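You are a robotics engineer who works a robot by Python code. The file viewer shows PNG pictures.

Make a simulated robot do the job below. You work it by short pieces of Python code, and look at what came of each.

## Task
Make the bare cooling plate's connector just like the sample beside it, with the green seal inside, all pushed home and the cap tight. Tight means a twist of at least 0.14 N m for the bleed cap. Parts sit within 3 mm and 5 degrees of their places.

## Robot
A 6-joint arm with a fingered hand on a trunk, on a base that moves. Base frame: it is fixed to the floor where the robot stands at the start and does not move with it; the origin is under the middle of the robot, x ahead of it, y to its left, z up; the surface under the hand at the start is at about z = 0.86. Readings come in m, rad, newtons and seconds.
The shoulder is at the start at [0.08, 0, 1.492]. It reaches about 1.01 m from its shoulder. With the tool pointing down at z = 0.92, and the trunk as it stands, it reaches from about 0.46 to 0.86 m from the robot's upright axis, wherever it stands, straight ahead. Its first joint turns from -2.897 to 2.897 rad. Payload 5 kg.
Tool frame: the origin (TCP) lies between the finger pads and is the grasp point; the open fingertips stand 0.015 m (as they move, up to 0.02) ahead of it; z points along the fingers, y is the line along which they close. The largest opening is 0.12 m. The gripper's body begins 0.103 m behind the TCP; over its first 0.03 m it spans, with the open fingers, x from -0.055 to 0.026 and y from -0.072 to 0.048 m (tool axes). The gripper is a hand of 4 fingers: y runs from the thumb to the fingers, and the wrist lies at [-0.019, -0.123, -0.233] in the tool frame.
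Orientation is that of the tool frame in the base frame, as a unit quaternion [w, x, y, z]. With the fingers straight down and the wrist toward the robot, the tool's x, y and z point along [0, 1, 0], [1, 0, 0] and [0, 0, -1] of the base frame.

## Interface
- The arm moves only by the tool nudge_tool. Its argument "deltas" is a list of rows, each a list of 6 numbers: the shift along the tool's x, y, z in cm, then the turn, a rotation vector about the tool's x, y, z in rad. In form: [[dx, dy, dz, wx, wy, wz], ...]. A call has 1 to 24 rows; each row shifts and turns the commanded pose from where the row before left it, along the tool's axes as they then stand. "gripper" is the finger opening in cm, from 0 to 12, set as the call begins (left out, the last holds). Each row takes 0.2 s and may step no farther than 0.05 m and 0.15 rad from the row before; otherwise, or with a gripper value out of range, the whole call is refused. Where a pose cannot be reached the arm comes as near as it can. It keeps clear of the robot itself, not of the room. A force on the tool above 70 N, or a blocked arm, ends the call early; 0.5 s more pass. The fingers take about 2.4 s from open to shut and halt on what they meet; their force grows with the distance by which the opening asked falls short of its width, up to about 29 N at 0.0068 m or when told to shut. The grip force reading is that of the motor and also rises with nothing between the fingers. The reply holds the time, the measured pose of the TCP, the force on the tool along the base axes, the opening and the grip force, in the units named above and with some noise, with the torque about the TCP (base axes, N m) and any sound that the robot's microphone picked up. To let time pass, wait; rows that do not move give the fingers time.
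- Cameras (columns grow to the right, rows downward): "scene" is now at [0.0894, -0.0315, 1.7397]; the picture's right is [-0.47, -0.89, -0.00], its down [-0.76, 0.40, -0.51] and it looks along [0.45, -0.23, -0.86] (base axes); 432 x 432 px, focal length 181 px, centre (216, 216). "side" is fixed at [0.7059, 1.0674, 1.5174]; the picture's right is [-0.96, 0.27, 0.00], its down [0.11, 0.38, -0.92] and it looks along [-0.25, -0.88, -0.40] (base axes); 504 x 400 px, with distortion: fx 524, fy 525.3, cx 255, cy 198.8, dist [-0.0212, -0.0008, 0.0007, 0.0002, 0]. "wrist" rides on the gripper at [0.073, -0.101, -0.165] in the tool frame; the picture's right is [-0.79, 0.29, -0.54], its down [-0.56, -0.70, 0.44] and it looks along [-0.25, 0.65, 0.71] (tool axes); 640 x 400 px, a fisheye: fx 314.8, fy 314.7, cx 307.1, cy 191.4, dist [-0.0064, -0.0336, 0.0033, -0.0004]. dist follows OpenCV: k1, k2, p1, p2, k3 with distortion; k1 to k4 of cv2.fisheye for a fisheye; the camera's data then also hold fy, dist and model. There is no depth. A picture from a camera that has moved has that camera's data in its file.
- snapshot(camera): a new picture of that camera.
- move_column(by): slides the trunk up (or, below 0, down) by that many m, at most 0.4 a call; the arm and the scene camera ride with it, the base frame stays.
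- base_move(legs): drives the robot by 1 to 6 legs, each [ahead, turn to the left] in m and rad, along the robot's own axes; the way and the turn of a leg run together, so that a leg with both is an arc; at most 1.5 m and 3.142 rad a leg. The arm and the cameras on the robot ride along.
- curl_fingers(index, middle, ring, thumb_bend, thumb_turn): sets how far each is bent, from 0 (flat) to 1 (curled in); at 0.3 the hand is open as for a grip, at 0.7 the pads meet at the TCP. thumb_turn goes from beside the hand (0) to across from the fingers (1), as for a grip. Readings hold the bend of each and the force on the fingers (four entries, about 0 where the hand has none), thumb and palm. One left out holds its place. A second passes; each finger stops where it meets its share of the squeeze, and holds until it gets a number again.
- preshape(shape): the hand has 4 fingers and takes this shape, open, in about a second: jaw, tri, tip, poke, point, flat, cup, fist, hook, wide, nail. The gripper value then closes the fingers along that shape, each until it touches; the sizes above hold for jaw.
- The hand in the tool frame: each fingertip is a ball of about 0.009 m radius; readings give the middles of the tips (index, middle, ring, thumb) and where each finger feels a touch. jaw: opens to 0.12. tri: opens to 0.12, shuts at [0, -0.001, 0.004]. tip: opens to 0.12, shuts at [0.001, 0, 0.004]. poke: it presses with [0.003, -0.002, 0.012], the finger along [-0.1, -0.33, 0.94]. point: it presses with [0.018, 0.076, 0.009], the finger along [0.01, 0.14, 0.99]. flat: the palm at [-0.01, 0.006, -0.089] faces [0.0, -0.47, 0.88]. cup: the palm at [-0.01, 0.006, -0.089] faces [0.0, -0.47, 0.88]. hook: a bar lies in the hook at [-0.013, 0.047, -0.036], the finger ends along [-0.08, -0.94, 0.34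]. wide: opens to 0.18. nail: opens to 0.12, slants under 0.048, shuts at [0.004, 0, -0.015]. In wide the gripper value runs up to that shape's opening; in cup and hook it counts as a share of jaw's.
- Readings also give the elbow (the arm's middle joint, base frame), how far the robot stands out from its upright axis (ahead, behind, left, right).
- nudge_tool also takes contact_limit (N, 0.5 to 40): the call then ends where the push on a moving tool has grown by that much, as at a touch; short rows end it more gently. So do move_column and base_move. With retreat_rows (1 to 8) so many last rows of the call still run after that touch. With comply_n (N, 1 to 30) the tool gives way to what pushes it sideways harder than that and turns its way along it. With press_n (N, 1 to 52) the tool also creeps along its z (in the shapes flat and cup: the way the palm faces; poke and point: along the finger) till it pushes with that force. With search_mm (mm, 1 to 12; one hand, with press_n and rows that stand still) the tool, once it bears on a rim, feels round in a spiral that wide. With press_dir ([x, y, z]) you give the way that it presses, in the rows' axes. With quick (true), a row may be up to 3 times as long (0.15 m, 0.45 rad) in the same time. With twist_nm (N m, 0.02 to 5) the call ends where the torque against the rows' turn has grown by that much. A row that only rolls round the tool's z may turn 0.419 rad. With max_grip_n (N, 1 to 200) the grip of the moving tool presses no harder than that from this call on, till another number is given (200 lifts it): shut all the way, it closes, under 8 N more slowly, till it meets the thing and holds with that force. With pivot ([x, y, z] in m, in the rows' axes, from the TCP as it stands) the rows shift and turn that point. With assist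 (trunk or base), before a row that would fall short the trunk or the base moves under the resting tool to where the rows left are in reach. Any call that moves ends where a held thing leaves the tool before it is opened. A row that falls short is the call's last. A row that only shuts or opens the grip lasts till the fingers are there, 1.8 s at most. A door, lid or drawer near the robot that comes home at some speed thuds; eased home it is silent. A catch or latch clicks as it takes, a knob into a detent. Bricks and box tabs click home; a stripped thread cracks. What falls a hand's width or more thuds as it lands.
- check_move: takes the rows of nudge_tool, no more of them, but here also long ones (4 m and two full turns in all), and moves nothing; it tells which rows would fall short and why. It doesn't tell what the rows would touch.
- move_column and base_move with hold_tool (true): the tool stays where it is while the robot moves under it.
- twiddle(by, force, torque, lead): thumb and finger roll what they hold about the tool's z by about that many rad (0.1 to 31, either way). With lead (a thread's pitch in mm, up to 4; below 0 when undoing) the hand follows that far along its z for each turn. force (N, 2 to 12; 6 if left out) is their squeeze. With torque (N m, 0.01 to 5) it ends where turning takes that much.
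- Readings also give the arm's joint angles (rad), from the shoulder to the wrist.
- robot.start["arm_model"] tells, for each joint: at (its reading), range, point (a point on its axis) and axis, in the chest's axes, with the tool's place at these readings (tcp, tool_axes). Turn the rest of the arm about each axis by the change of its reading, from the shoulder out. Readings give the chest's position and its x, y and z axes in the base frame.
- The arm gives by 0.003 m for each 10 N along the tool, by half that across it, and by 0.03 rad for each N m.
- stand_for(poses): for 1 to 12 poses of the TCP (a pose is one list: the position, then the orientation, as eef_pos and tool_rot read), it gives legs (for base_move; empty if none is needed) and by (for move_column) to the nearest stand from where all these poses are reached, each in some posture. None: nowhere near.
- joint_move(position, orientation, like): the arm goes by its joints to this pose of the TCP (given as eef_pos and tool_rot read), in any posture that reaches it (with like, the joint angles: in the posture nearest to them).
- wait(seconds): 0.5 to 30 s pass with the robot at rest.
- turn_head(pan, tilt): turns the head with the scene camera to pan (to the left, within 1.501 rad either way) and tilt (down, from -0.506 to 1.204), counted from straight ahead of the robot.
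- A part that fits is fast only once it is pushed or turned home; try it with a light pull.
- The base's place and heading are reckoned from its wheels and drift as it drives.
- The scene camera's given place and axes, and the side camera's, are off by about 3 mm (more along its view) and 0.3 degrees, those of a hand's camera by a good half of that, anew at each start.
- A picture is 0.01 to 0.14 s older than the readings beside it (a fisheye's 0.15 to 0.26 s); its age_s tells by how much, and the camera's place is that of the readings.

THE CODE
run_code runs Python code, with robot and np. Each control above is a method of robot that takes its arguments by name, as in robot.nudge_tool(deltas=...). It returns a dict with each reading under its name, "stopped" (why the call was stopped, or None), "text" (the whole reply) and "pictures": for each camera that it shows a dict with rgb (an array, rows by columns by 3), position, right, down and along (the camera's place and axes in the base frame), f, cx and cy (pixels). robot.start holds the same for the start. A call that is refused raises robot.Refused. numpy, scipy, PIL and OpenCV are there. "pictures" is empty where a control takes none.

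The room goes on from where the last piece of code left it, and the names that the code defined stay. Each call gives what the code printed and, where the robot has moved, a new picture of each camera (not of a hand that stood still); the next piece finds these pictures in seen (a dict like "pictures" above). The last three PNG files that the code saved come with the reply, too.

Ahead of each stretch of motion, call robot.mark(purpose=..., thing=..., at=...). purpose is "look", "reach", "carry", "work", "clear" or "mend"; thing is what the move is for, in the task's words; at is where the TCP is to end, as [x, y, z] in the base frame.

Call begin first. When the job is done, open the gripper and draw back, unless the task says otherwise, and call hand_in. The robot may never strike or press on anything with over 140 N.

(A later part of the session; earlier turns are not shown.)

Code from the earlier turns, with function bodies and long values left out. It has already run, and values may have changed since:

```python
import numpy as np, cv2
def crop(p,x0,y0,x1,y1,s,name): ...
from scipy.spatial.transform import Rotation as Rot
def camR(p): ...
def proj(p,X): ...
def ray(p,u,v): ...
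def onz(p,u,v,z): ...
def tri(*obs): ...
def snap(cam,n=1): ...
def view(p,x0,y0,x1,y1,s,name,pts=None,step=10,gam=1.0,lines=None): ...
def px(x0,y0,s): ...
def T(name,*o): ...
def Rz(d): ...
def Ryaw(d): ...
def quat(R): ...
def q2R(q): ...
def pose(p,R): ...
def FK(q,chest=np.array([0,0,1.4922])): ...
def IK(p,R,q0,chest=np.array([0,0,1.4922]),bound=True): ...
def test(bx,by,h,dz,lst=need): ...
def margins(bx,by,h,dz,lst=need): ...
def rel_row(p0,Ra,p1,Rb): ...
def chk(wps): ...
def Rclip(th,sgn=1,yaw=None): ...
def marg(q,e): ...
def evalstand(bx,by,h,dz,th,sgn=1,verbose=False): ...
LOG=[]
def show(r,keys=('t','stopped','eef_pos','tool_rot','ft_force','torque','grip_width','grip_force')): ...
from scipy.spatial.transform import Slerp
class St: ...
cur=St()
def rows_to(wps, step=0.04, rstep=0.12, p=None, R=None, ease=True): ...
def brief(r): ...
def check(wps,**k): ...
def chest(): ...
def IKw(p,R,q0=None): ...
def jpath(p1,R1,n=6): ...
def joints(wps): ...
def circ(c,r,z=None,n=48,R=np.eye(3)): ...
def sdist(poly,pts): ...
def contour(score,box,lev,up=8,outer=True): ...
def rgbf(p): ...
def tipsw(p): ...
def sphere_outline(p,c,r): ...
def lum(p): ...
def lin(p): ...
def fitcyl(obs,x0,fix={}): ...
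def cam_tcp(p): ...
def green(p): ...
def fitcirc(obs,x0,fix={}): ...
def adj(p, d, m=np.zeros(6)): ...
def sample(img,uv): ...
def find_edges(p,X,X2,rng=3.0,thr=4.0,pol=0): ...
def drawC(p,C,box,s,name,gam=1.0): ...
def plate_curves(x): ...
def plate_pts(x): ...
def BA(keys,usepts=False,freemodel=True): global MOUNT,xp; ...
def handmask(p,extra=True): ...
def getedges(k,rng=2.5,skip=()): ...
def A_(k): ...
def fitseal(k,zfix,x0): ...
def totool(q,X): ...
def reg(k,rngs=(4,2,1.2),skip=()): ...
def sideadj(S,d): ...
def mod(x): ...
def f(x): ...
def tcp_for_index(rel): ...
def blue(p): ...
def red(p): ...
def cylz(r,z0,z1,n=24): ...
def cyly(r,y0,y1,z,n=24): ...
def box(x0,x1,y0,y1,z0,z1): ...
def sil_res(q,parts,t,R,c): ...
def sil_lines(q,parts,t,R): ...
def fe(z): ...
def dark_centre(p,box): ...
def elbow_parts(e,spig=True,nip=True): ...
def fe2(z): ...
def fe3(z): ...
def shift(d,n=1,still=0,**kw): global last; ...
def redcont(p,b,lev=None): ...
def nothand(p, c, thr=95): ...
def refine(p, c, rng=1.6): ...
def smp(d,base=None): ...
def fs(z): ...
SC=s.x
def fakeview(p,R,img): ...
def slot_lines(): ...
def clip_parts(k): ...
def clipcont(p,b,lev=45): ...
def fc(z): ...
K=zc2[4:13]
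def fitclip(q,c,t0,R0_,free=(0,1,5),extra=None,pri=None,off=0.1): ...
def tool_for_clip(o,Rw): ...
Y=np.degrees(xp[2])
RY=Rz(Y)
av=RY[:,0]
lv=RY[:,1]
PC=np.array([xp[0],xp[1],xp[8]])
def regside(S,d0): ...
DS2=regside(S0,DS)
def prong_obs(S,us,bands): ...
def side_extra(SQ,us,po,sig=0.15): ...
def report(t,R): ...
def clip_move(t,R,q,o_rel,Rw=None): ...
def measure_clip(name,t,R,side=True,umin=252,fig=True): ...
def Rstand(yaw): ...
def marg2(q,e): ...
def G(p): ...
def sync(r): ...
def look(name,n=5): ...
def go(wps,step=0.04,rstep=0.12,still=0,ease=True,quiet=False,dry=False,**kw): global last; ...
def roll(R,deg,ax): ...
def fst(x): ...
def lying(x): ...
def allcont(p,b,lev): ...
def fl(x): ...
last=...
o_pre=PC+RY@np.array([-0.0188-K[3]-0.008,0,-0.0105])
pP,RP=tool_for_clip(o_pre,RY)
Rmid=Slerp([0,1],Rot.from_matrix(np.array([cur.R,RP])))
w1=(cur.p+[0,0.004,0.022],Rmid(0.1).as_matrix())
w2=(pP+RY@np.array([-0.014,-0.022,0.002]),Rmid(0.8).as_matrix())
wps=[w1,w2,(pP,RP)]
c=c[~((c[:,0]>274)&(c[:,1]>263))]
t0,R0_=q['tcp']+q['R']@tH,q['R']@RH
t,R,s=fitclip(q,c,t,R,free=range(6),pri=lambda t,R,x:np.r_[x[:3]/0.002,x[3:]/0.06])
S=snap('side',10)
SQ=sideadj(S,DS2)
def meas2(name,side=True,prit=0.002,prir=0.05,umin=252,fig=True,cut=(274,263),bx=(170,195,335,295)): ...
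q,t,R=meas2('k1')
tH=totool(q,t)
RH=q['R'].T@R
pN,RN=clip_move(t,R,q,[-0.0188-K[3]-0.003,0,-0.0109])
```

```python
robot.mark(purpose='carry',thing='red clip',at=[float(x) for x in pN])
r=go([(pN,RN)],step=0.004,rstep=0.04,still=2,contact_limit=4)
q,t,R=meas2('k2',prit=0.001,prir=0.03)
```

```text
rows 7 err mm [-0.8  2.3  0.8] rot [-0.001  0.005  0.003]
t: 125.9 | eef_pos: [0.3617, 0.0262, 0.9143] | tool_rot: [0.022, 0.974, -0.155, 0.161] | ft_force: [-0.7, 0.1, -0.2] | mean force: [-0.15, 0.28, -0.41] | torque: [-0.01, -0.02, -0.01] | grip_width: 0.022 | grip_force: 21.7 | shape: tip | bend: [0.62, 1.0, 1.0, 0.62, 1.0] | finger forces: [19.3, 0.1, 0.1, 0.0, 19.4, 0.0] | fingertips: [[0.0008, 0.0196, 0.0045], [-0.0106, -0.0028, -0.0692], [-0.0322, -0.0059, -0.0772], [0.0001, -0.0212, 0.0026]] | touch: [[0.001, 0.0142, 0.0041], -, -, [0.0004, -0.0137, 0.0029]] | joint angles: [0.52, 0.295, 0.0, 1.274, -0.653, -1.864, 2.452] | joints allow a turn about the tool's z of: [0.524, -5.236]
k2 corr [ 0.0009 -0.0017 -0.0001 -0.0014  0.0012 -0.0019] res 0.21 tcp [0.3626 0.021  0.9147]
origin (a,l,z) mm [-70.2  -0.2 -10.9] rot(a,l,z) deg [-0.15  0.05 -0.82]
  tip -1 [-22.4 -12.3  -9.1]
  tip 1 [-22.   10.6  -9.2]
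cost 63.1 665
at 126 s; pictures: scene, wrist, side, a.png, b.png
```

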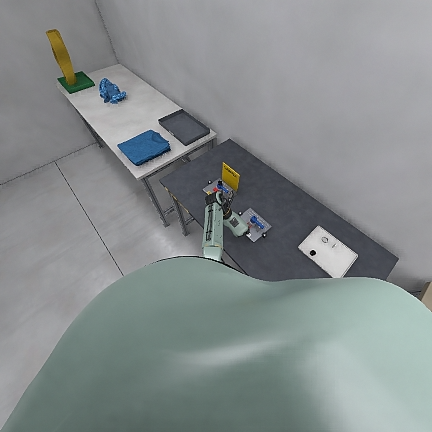

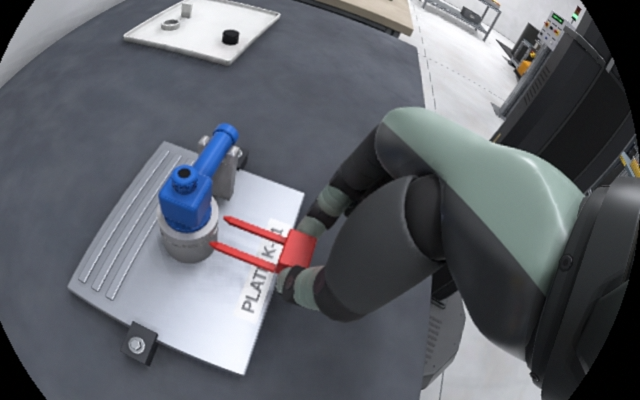

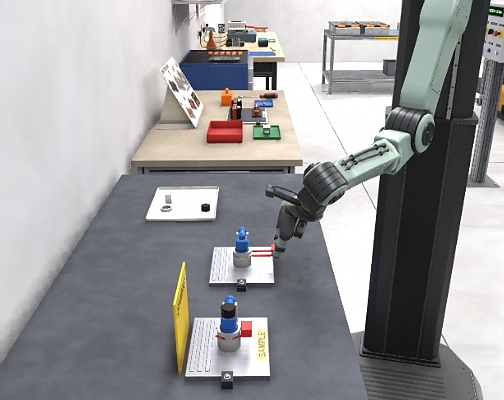

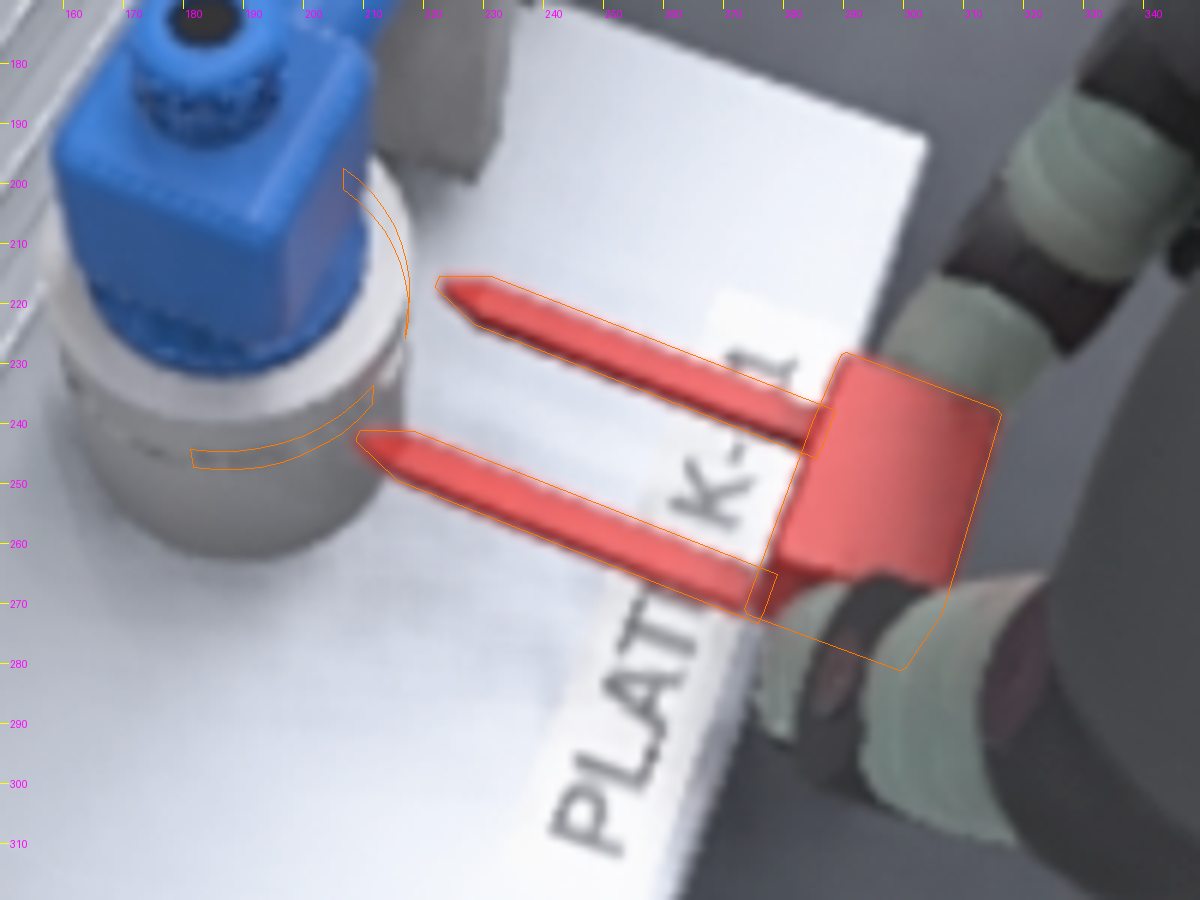

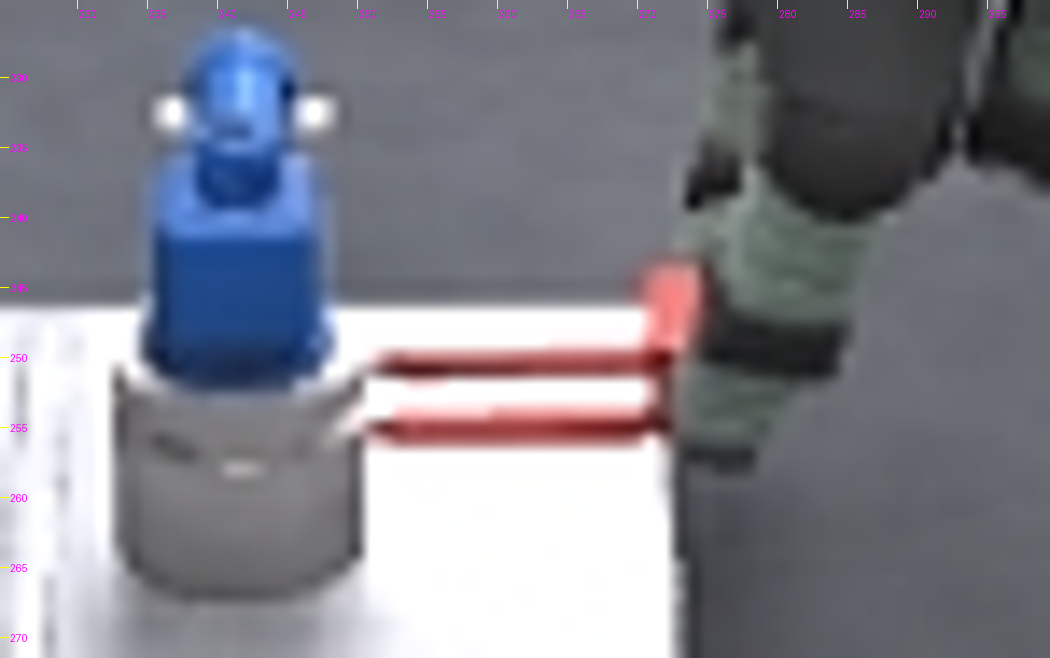

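```python
tH=totool(q,t); RH=q['R'].T@R
Rw=Rz(Y-0.3)
w1=clip_move(t,R,q,[-0.067,0.0003,-0.0109],Rw); w2=clip_move(t,R,q,[-0.0222,0.0001,-0.0109],Rw)
robot.mark(purpose='work',thing='red clip',at=[float(x) for x in w2[0]])
r=go([w1,w2],step=0.0026,rstep=0.04,still=2,contact_limit=5)
print(r['stopped'])
q,t,R=meas2('k3',side=False,prit=0.001,prir=0.03,bx=(215,195,335,295))
```

```text
rows 22 err mm [-1.5  2.8  1.3] rot [-0.002  0.001  0.003]
t: 130.5 | eef_pos: [0.4074, 0.0144, 0.9148] | tool_rot: [0.02, 0.975, -0.151, 0.164] | ft_force: [-2.5, 1.5, 0.3] | mean force: [-3.2, 0.65, -0.78] | torque: [-0.01, 0.06, -0.03] | grip_width: 0.022 | grip_force: 20.9 | shape: tip | bend: [0.62, 1.0, 1.0, 0.62, 1.0] | finger forces: [19.0, 0.1, 0.1, 0.1, 18.5, 0.1] | fingertips: [[0.0008, 0.0196, 0.0045], [-0.0106, -0.0028, -0.0692], [-0.0322, -0.0059, -0.0772], [0.0001, -0.0212, 0.0026]] | touch: [[0.0012, 0.0136, 0.005], -, -, [0.0, -0.0146, 0.0032]] | joint angles: [0.585, 0.387, 0.0, 1.136, -0.66, -1.778, 2.424] | joints allow a turn about the tool's z of: [0.698, -5.061]
None
k3 corr [ 0.0002 -0.002   0.001  -0.0016 -0.0004 -0.0024] res 0.24 tcp [0.4091 0.0093 0.9146]
origin (a,l,z) mm [-22.4  -0.7 -13.4] rot(a,l,z) deg [-1.15  0.7  -1.73]
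  tip -1 [ 25.2 -13.6 -11.9]
  tip 1 [ 25.9   9.4 -12.4]
cost 112.0 246
at 131 s; pictures: scene, wrist, side, a.png, b.png
```

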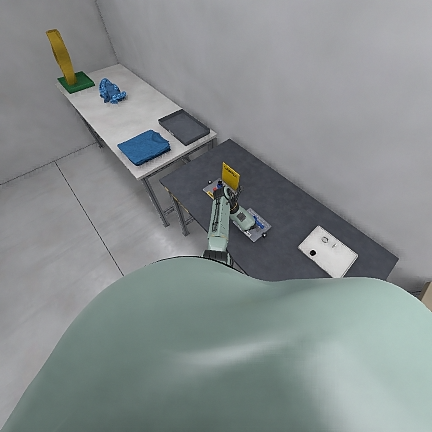

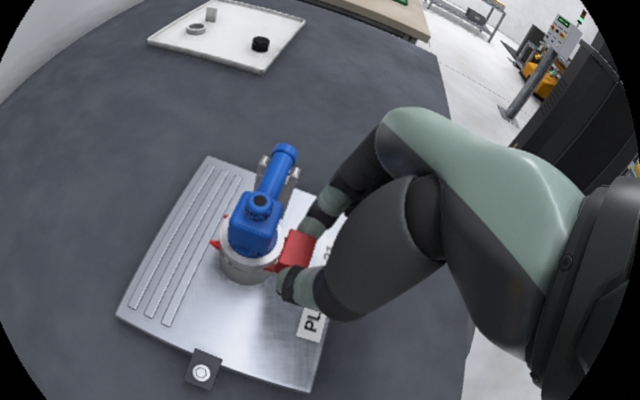

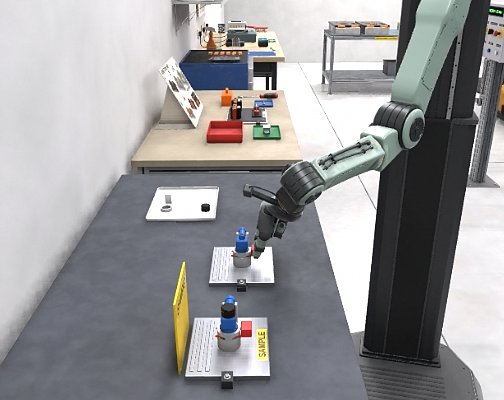

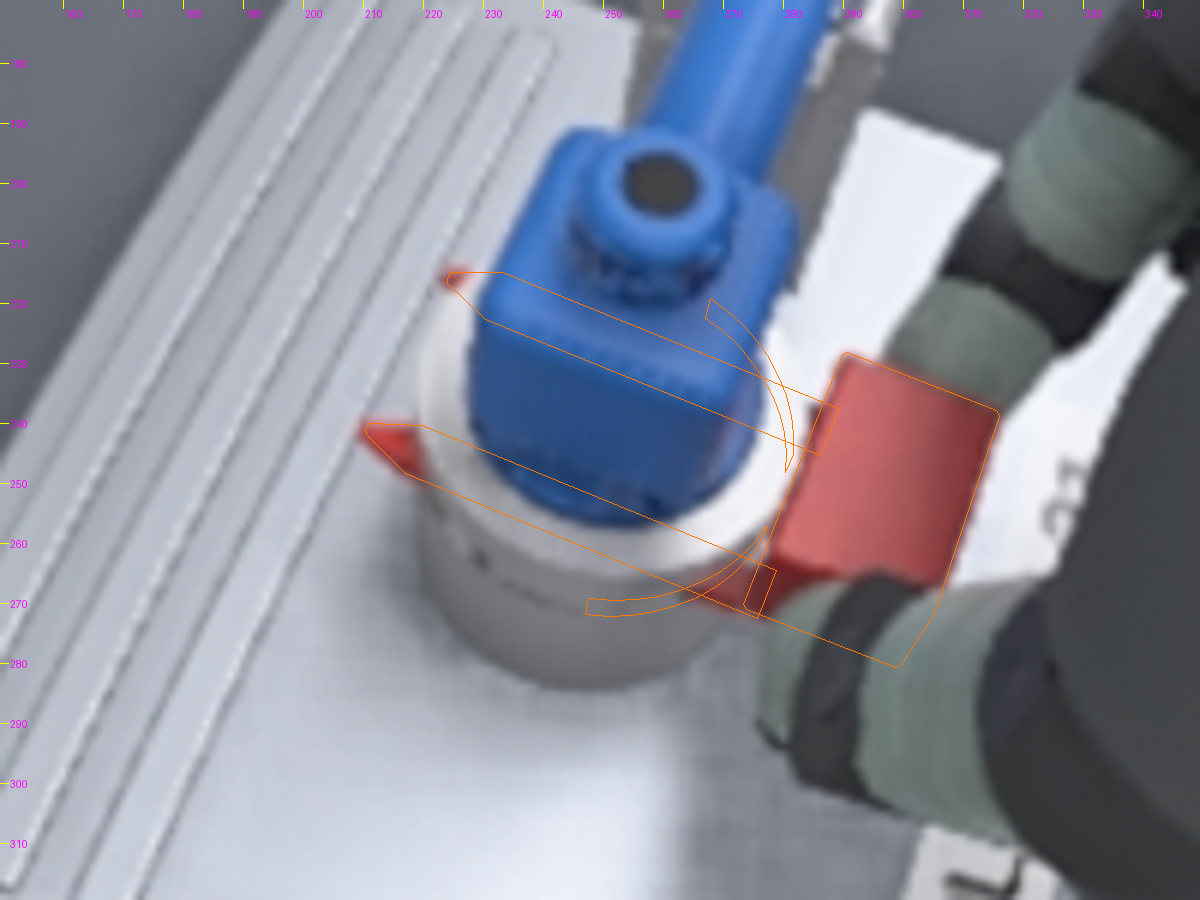

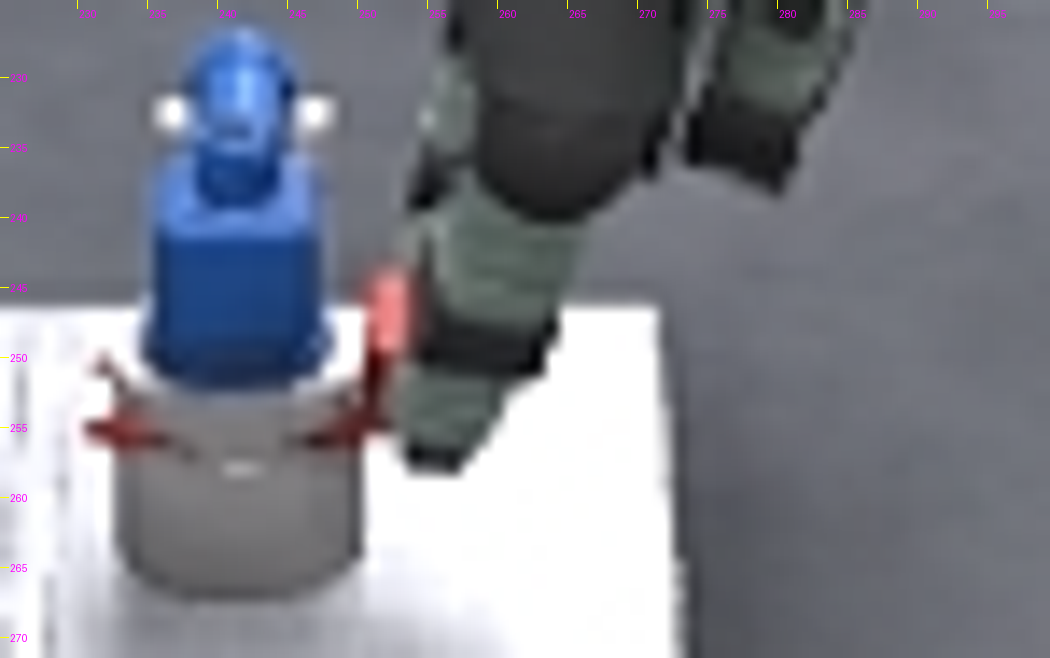

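```python
for i,r_ in enumerate(LOG):
    tx=r_['text']; hd=[l for l in tx.split('\n') if any(k in l for k in ('heard','press','stopp','contact','sank','went','felt'))]
    mf=r_.get('mean_force',None)
    print(i,r_.get('t'),np.round(r_['eef_pos'],4),r_['ft_force'],r_.get('grip_width'),r_.get('grip_force'),np.round(r_['fingertips'][0],4),np.round(r_['fingertips'][3],4),hd)
print(last.keys())
```

```text
0 9.4 [ 0.0839 -0.6901  1.0769] [0.4, 0.2, 0.8] 0.0624 0.1 [0.     0.034  0.0045] [ 0.0003 -0.0462  0.0028] []
1 14.2 [ 0.4423 -0.3974  0.9364] [0.2, 0.4, 0.5] 0.0414 0.0 [0.0002 0.0292 0.0044] [ 0.0002 -0.0312  0.0033] []
2 15.5 [ 0.4513 -0.3929  0.903 ] [-0.9, 0.4, 0.1] 0.0295 0.1 [0.0013 0.0248 0.0054] [-0.0005 -0.0274  0.0027] []
3 17.6 [ 0.4508 -0.393   0.8794] [1.4, -0.7, 1.5] 0.0322 0.0 [0.0013 0.0248 0.0054] [ 0.0001 -0.0269  0.0027] []
4 19.2 [ 0.4517 -0.3938  0.8823] [0.2, 0.2, 0.5] 0.0192 4.0 [0.002  0.0164 0.0044] [ 0.0007 -0.022   0.0027] []
5 22.1 [ 0.4356 -0.1423  0.9624] [0.0, 0.1, -0.3] 0.0096 0.1 [0.0026 0.0115 0.0053] [ 0.0001 -0.0152  0.0047] ['stopped in row 13: the held thing left the tool; the commanded pose is now the measured one']
6 24.3 [ 0.4072 -0.1219  0.8958] [0.6, -0.2, 0.2] 0.0364 0.1 [0.0002 0.0269 0.0055] [ 0.     -0.0287  0.0033] []
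7 25.5 [ 0.4076 -0.1251  0.8773] [0.1, -0.4, -0.1] 0.0364 0.2 [0.0002 0.0269 0.0055] [ 0.     -0.0287  0.0033] []
8 26.9 [ 0.4072 -0.125   0.8759] [-1.1, -0.4, 0.9] 0.0378 0.1 [-0.0004  0.0277  0.0054] [ 0.     -0.0287  0.0033] ["stopped in row 5: the force on the tool changed by as much as was asked; the commanded pose now lies on the row's line, as far along as the tool got"]
9 27.9 [ 0.4069 -0.1246  0.8756] [0.8, 0.5, 2.8] 0.0393 0.0 [-0.0004  0.0277  0.0054] [ 0.     -0.0287  0.0033] []
10 29.9 [ 0.4074 -0.1245  0.8761] [2.2, -0.1, 4.0] 0.0183 9.7 [0.0017 0.0184 0.0056] [-0.0007 -0.0189  0.0027] []
11 32.5 [ 0.4468 -0.0012  0.9359] [0.4, -1.1, -0.1] 0.0175 4.2 [0.0023 0.0186 0.005 ] [ 0.0005 -0.0199  0.0032] []
12 33.3 [ 0.4432 -0.0066  0.9317] [-0.5, 0.3, -0.7] 0.0175 3.8 [0.0023 0.0186 0.005 ] [ 0.0005 -0.0199  0.0032] []
13 35.5 [ 0.4451 -0.0071  0.926 ] [0.0, 1.1, 0.9] 0.0194 6.9 [0.001  0.0183 0.0057] [-0.0002 -0.0184  0.0031] ["stopped in row 9: the force on the tool changed by as much as was asked; the commanded pose now lies on the row's line, as far along as the tool got"]
14 37.0 [ 0.4453 -0.0071  0.9257] [0.7, 0.3, 0.2] 0.0345 0.2 [0.0014 0.0271 0.0051] [-0.0006 -0.0266  0.0033] []
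15 38.2 [ 0.4249 -0.0031  0.9351] [0.1, -0.8, 0.5] 0.0344 0.0 [0.0005 0.0258 0.0042] [-0.0006 -0.0266  0.0033] []
16 41.0 [ 0.4158 -0.007   0.9337] [-0.5, 0.6, 0.1] 0.0318 0.0 [0.0013 0.0229 0.0052] [-0.0006 -0.0266  0.0033] ["stopped in row 9: the force on the tool changed by as much as was asked; the commanded pose now lies on the row's line, as far along as the tool got"]
17 45.0 [ 0.5643 -0.3789  0.9517] [0.6, 0.6, -0.4] 0.0483 0.0 [0.0006 0.0341 0.0052] [ 0.0001 -0.0351  0.0037] []
18 46.5 [ 0.5796 -0.3873  0.907 ] [0.1, 0.2, 0.7] 0.038 0.0 [0.0008 0.0289 0.0059] [ 0.0001 -0.0296  0.0041] []
19 48.9 [ 0.5798 -0.3874  0.9074] [0.1, 0.2, -0.2] 0.0236 24.0 [0.0007 0.0202 0.0036] [ 0.0005 -0.0199  0.0034] []
20 50.3 [ 0.5785 -0.3881  0.9305] [0.9, -0.1, -0.1] 0.0235 23.6 [0.0007 0.0202 0.0036] [ 0.0014 -0.0199  0.0031] []
21 53.9 [ 0.4441 -0.0054  0.965 ] [0.4, 0.5, 0.0] 0.0235 23.8 [0.0007 0.0202 0.0036] [ 0.0014 -0.0199  0.0031] []
22 54.8 [ 0.4436 -0.0055  0.9595] [0.0, 0.4, -0.8] 0.0235 23.7 [0.0007 0.0202 0.0036] [ 0.0014 -0.0199  0.0031] []
23 58.1 [ 0.442  -0.0064  0.9331] [-0.7, 0.3, 3.1] 0.0235 23.3 [0.0007 0.0202 0.0036] [ 0.0001 -0.0202  0.003 ] []
24 61.0 [ 0.4429 -0.0046  0.9309] [-1.1, 0.3, 8.2] 0.024 24.1 [0.0009 0.0214 0.0033] [ 0.0003 -0.02    0.0022] []
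25 61.9 [ 0.4415 -0.0056  0.9312] [-0.1, 0.0, 3.5] 0.0243 23.6 [0.0009 0.0214 0.0033] [ 0.0003 -0.02    0.0022] []
26 63.0 [ 0.4416 -0.0057  0.9316] [0.6, -1.0, -4.3] 0.024 23.9 [0.0014 0.0195 0.0039] [ 0.0003 -0.02    0.0022] []
27 64.3 [ 0.4431 -0.005   0.9326] [-0.4, -0.2, -0.3] 0.046 0.0 [0.0005 0.0321 0.0038] [ 0.0001 -0.0331  0.003 ] []
28 71.0 [ 0.5203 -0.4856  0.9051] [0.0, -0.5, 0.4] 0.0375 0.0 [0.0004 0.029  0.0051] [-0.0006 -0.0301  0.0036] []
29 72.4 [ 0.5232 -0.4825  0.8821] [0.1, -0.4, 0.6] 0.0375 0.1 [0.0004 0.029  0.0051] [-0.0006 -0.0301  0.0036] []
30 73.8 [ 0.5247 -0.4819  0.8816] [0.3, 1.0, 0.5] 0.0375 0.0 [0.0004 0.029  0.0051] [-0.0006 -0.0301  0.0036] ["stopped in row 4: the force on the tool changed by as much as was asked; the commanded pose now lies on the row's line, as far along as the tool got"]
31 75.7 [ 0.5252 -0.4843  0.8811] [0.4, -0.6, -0.2] 0.0229 19.7 [0.0009 0.0208 0.0048] [-0.0002 -0.0206  0.0032] []
32 76.8 [ 0.5242 -0.4851  0.8925] [0.3, -1.1, 0.1] 0.0232 20.2 [0.0014 0.0193 0.0048] [-0.0002 -0.0206  0.0032] []
33 81.3 [0.3567 0.0213 0.9142] [0.6, 0.2, -0.2] 0.0231 19.9 [0.0017 0.0191 0.0052] [ 0.0009 -0.0212  0.003 ] []
34 82.5 [0.3647 0.0196 0.912 ] [-0.1, 0.5, -0.6] 0.0231 19.4 [0.0017 0.0191 0.0052] [ 0.0009 -0.0212  0.003 ] []
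35 85.3 [0.3796 0.0148 0.9126] [0.3, 0.8, -0.3] 0.0231 19.9 [0.0017 0.0191 0.0052] [ 0.0009 -0.0212  0.003 ] []
36 89.3 [0.4092 0.0048 0.9143] [-3.7, 2.3, 0.9] 0.0231 20.0 [0.0009 0.019  0.0055] [ 0.0003 -0.0206  0.0028] []
37 92.2 [0.4187 0.0052 0.9155] [7.5, 1.2, 8.8] 0.0216 26.0 [0.0036 0.0146 0.0032] [ 0.0023 -0.0238  0.0036] []
38 95.6 [0.414  0.0054 0.9147] [-0.4, 0.1, 0.0] 0.0034 0.1 [0.0021 0.0121 0.0063] [-0.0002 -0.013   0.0044] ['stopped in row 5: the held thing left the tool; the commanded pose is now the measured one']
39 97.0 [0.3775 0.0043 0.9519] [-0.2, 0.2, -1.4] 0.0034 0.2 [0.0021 0.0121 0.0063] [-0.0002 -0.013   0.0044] []
40 108.1 [ 0.281  -0.0208  0.9327] [-0.1, 0.0, 1.4] 0.0034 0.1 [0.0021 0.0121 0.0063] [-0.0002 -0.013   0.0044] []
41 112.0 [ 0.3218 -0.0361  0.9167] [-0.4, -0.2, 0.1] 0.0034 0.0 [0.0021 0.0121 0.0063] [-0.0002 -0.013   0.0044] []
42 113.9 [ 0.3063 -0.0333  0.899 ] [0.8, 0.6, -0.3] 0.0367 0.1 [0.0001 0.0278 0.0051] [-0.0002 -0.0293  0.0041] []
43 115.1 [ 0.3046 -0.0331  0.8806] [-0.3, -0.6, 0.5] 0.0367 0.0 [0.0001 0.0278 0.0051] [-0.0002 -0.0293  0.0041] []
44 116.8 [ 0.306  -0.0338  0.8752] [0.0, -0.7, -0.7] 0.0386 0.0 [0.0001 0.0278 0.0051] [-0.0002 -0.0293  0.0041] ["stopped in row 6: the force on the tool changed by as much as was asked; the commanded pose now lies on the row's line, as far along as the tool got"]
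45 119.2 [ 0.3062 -0.0337  0.875 ] [0.5, 0.1, 0.2] 0.0221 27.2 [0.0075 0.019  0.0053] [ 0.0021 -0.0197  0.0025] []
46 120.5 [ 0.3063 -0.0337  0.8751] [-0.2, -1.2, 0.5] 0.0221 20.4 [0.0008 0.0196 0.0045] [ 0.0086 -0.02    0.0036] []
47 124.3 [0.3532 0.025  0.9123] [0.3, 0.5, -1.0] 0.0219 21.0 [0.0008 0.0196 0.0045] [-0.0007 -0.0206  0.0024] []
48 125.9 [0.3617 0.0262 0.9143] [-0.7, 0.1, -0.2] 0.022 21.7 [0.0008 0.0196 0.0045] [ 0.0001 -0.0212  0.0026] []
49 130.5 [0.4074 0.0144 0.9148] [-2.5, 1.5, 0.3] 0.022 20.9 [0.0008 0.0196 0.0045] [ 0.0001 -0.0212  0.0026] []
dict_keys(['stopped', 'text', 't', 'eef_pos', 'tool_rot', 'ft_force', 'mean force', 'torque', 'grip_width', 'grip_force', 'shape', 'bend', 'finger forces', 'fingertips', 'touch', 'joint angles', 'elbow', "joints allow a turn about the tool's z of", 'trunk travel left (down, up)', 'robot x, y, heading', 'stands out', 'chest position', 'chest axes', 'head pan, tilt', 'pictures'])
at 131 s; pictures: none, as the robot has not moved
```

```python
S=snap('side',16); SQ=sideadj(S,DS2)
view(SQ,222,222,268,272,20,'a.png',step=5)
view(SQ,206,296,262,356,16.6,'b.png',step=5)
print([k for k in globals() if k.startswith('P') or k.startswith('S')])
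```

```text
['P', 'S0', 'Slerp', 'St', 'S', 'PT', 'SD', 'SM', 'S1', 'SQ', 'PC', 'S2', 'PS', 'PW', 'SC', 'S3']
at 131 s; pictures: a.png, b.png
```

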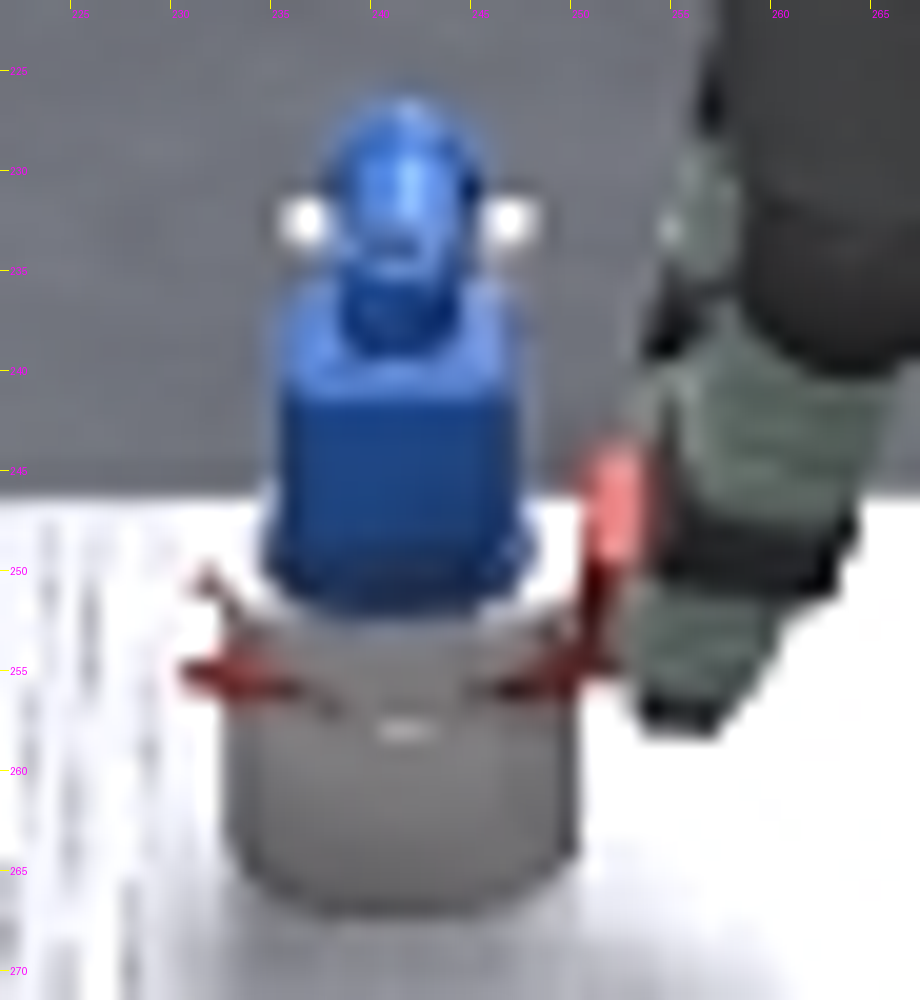

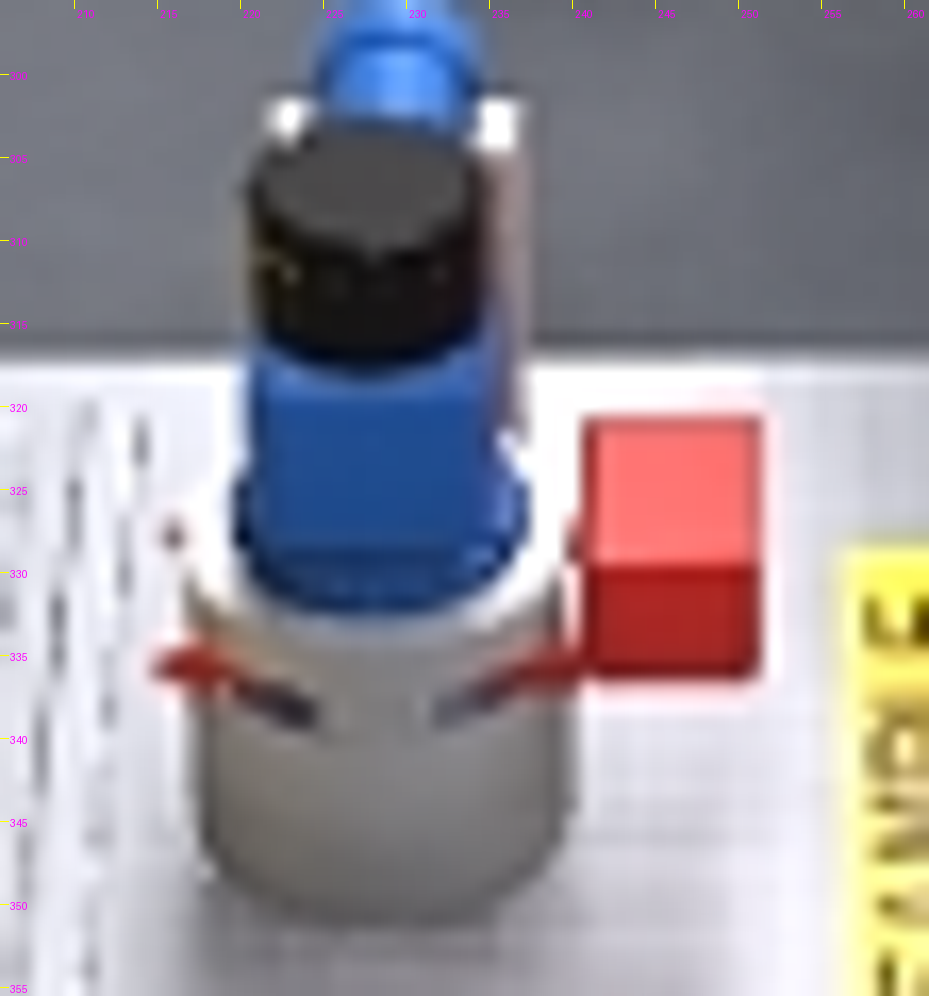

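```python
p_home_cmd=cur.p.copy(); R_home_cmd=cur.R.copy()
robot.mark(purpose='work',thing='red clip',at=[float(x) for x in cur.p])
r=go([(p_home_cmd+av*0.008,cur.R)],step=0.0016,still=2)
look('k4'); q=reg('k4')
t0,R0_=q['tcp']+q['R']@tH,q['R']@RH; report(t0,R0_)
view(q,190,180,350,310,7,'a.png',lines=sil_lines(q,clip_parts(K),t0,R0_),gam=0.8)
```

```text
rows 8 err mm [-5.7  4.1 -0.1] rot [0.001 0.002 0.001]
t: 132.2 | eef_pos: [0.4109, 0.0136, 0.9134] | tool_rot: [0.019, 0.975, -0.152, 0.163] | ft_force: [-8.9, 4.2, -0.4] | mean force: [-9.98, 4.0, 0.28] | torque: [0.01, 0.06, 0.03] | grip_width: 0.0218 | grip_force: 20.8 | shape: tip | bend: [0.64, 1.0, 1.0, 0.63, 1.0] | finger forces: [16.2, 0.1, 0.0, 0.0, 17.9, 0.0] | fingertips: [[0.0006, 0.018, 0.0037], [-0.0106, -0.0028, -0.0692], [-0.0322, -0.0059, -0.0772], [-0.0039, -0.0206, 0.0025]] | touch: [[0.0013, 0.0156, 0.0044], -, -, [-0.002, -0.0132, 0.0023]] | joint angles: [0.592, 0.4, 0.0, 1.121, -0.66, -1.772, 2.419] | joints allow a turn about the tool's z of: [0.698, -5.061]
k4 corr [ 0.0001 -0.0014  0.0005 -0.002   0.0001 -0.0036] res 0.21 tcp [0.4129 0.0081 0.9151]
origin (a,l,z) mm [-18.3   1.  -10.4] rot(a,l,z) deg [ 0.19 -0.07 -0.34]
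  tip -1 [ 29.6 -10.8  -8.6]
  tip 1 [29.8 12.2 -8.5]
at 132 s; pictures: scene, wrist, side, a.png
```

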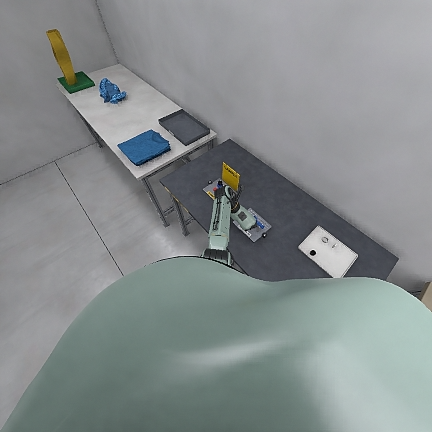

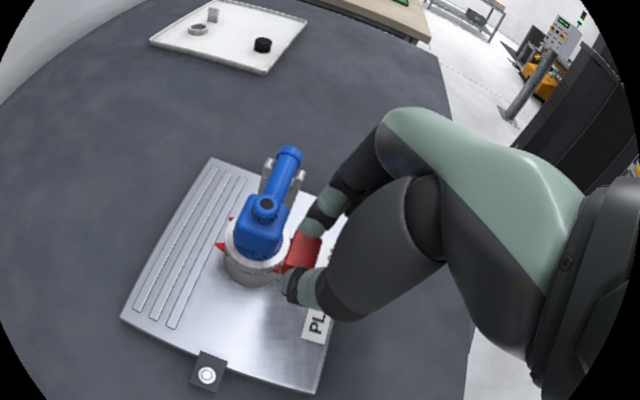

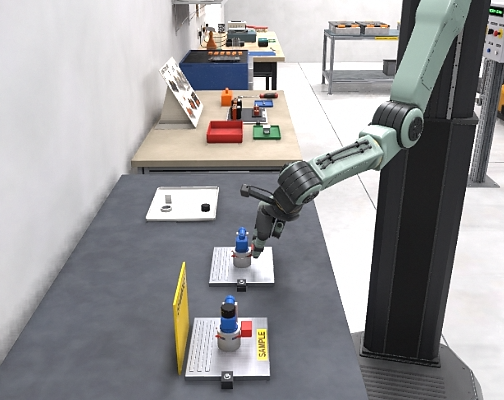

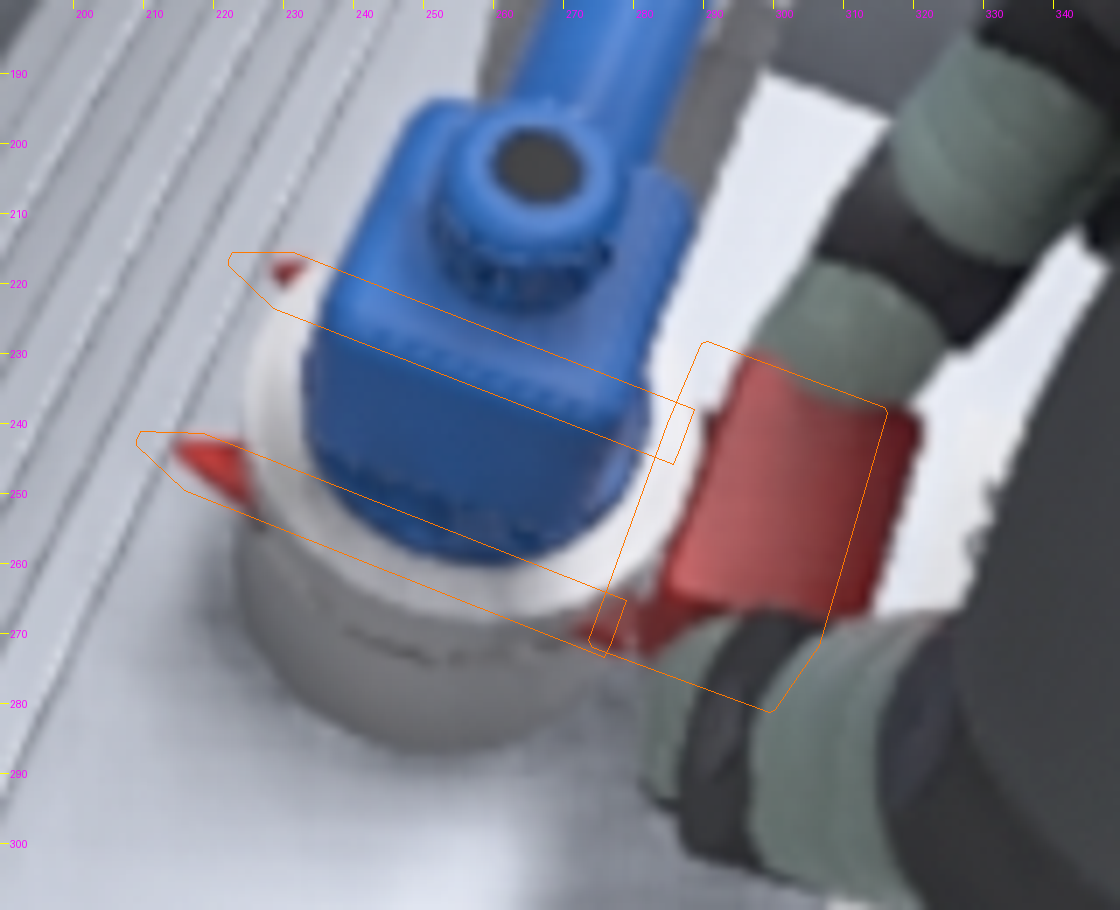

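```python
robot.mark(purpose='work',thing='red clip',at=[float(x) for x in p_home_cmd-av*0.002])
r=go([(p_home_cmd-av*0.002,cur.R)],step=0.002,still=2)
look('k5'); q=reg('k5')
t0,R0_=q['tcp']+q['R']@tH,q['R']@RH; report(t0,R0_)
view(q,190,180,350,310,7,'a.png',lines=sil_lines(q,clip_parts(K),t0,R0_),gam=0.8)
S=snap('side',10); SQ=sideadj(S,DS2)
view(SQ,222,222,268,272,20,'b.png',step=5)
```

```text
rows 8 err mm [1.7 4.4 1.3] rot [-0.     0.     0.003]
t: 133.9 | eef_pos: [0.4087, 0.0165, 0.9148] | tool_rot: [0.019, 0.975, -0.151, 0.164] | ft_force: [1.0, 1.3, -3.5] | mean force: [1.78, 1.6, -4.18] | torque: [0.0, 0.02, 0.12] | grip_width: 0.0215 | grip_force: 21.0 | shape: tip | bend: [0.64, 1.0, 1.0, 0.63, 1.0] | finger forces: [16.7, 0.1, 0.0, 0.0, 18.9, 0.1] | fingertips: [[0.0026, 0.0173, 0.0038], [-0.0106, -0.0028, -0.0692], [-0.0322, -0.0059, -0.0772], [0.0019, -0.0205, 0.0029]] | touch: [[0.0027, 0.0151, 0.0042], -, -, [0.0016, -0.0136, 0.0028]] | joint angles: [0.581, 0.382, 0.0, 1.143, -0.661, -1.778, 2.423] | joints allow a turn about the tool's z of: [0.698, -5.061]
k5 corr [ 0.0004 -0.0015  0.0006 -0.001  -0.0013 -0.0043] res 0.23 tcp [0.4092 0.0101 0.9144]
origin (a,l,z) mm [-22.3   2.  -11. ] rot(a,l,z) deg [ 0.2  -0.27 -0.13]
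  tip -1 [25.7 -9.6 -9.1]
  tip 1 [25.7 13.4 -9. ]
at 134 s; pictures: scene, wrist, side, a.png, b.png
```

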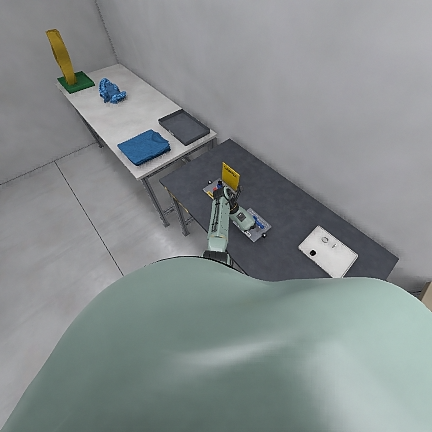

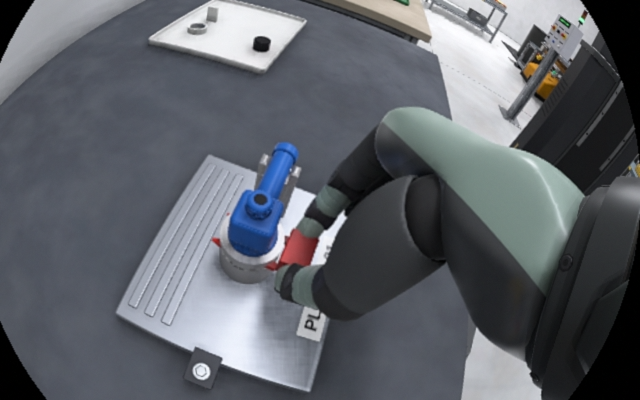

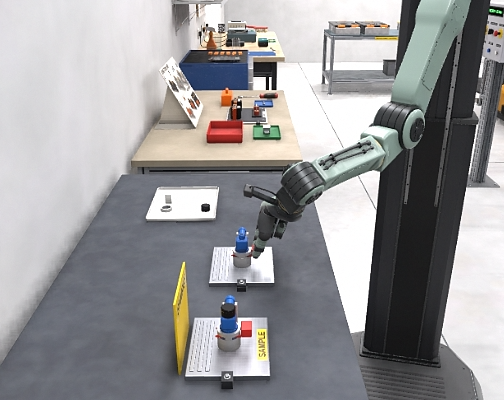

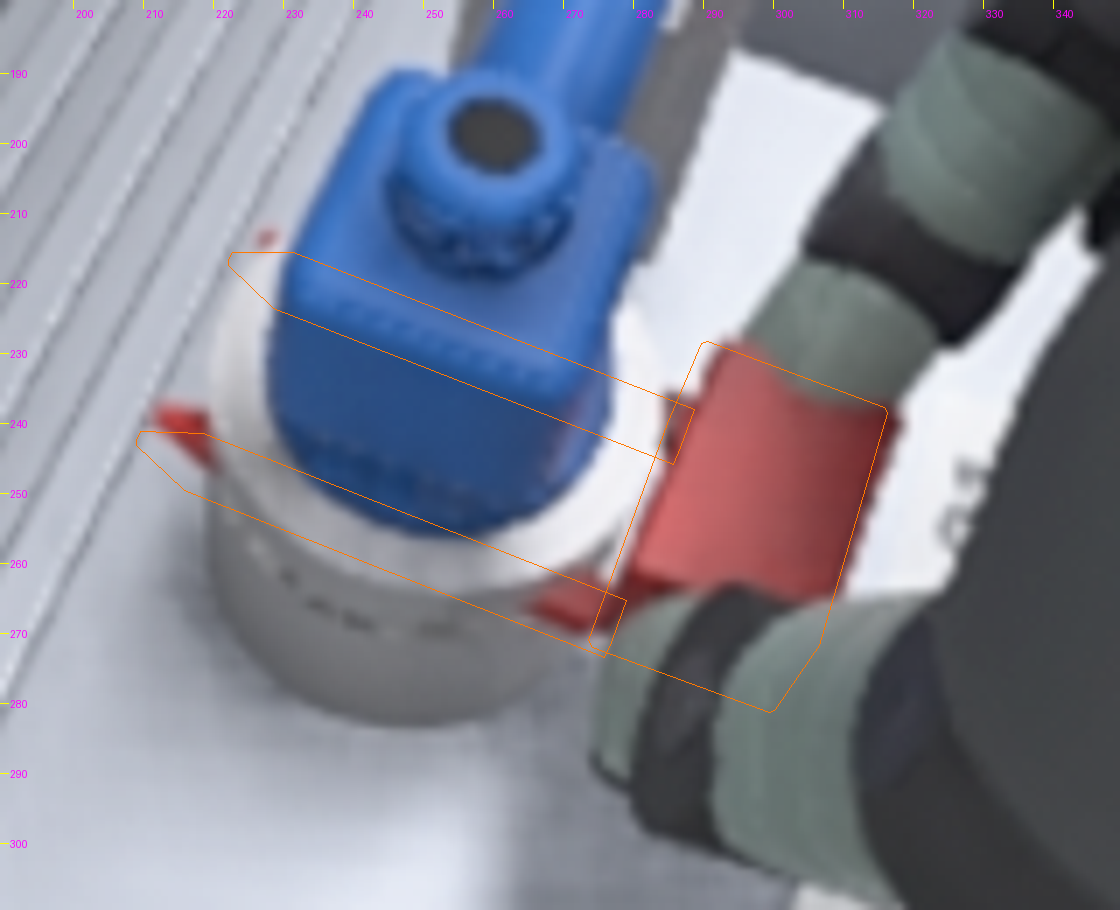

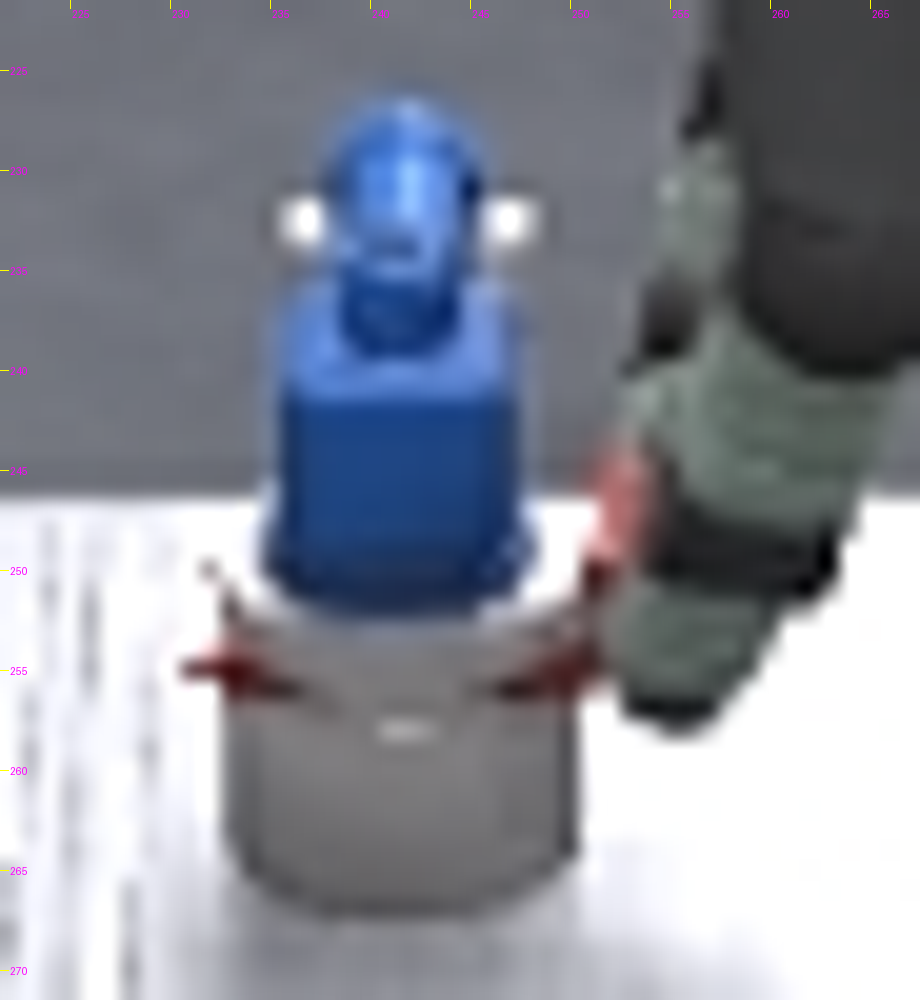

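```python
r=go([(p_home_cmd-av*0.0055+[0,0,-0.002]-lv*0.001,cur.R)],step=0.0012,still=2)
look('k6'); q=reg('k6')
t0,R0_=q['tcp']+q['R']@tH,q['R']@RH; report(t0,R0_)
th=PC+RY@np.array([SC[0],0,SC[1]])
view(q,190,180,350,310,7,'a.png',lines=sil_lines(q,clip_parts(K),th,RY),gam=0.8)
S=snap('side',10); SQ=sideadj(S,DS2)
view(SQ,222,222,268,272,20,'b.png',step=5)
```

```text
rows 7 err mm [1.  3.6 1.4] rot [ 0.001 -0.002  0.005]
t: 135.4 | eef_pos: [0.4043, 0.0156, 0.9129] | tool_rot: [0.018, 0.975, -0.15, 0.165] | ft_force: [2.2, 2.7, -1.1] | mean force: [1.74, 2.48, -1.26] | torque: [0.04, -0.01, 0.11] | grip_width: 0.0213 | grip_force: 21.4 | shape: tip | bend: [0.64, 1.0, 1.0, 0.63, 1.0] | finger forces: [16.6, 0.0, 0.0, 0.1, 19.5, 0.0] | fingertips: [[0.0026, 0.0173, 0.0038], [-0.0106, -0.0028, -0.0692], [-0.0322, -0.0059, -0.0772], [0.0019, -0.0205, 0.0029]] | touch: [[0.0036, 0.0144, 0.003], -, -, [0.0018, -0.0124, 0.0032]] | joint angles: [0.578, 0.374, 0.0, 1.155, -0.66, -1.78, 2.424] | joints allow a turn about the tool's z of: [0.698, -5.236]
k6 corr [-0.0004 -0.0009  0.0007 -0.0016 -0.0006 -0.0022] res 0.23 tcp [0.4058 0.0108 0.9137]
origin (a,l,z) mm [-25.8   1.8 -11.8] rot(a,l,z) deg [ 0.36 -0.41 -0.03]
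  tip -1 [22.2 -9.8 -9.7]
  tip 1 [22.2 13.2 -9.6]
at 135 s; pictures: scene, wrist, side, a.png, b.png
```

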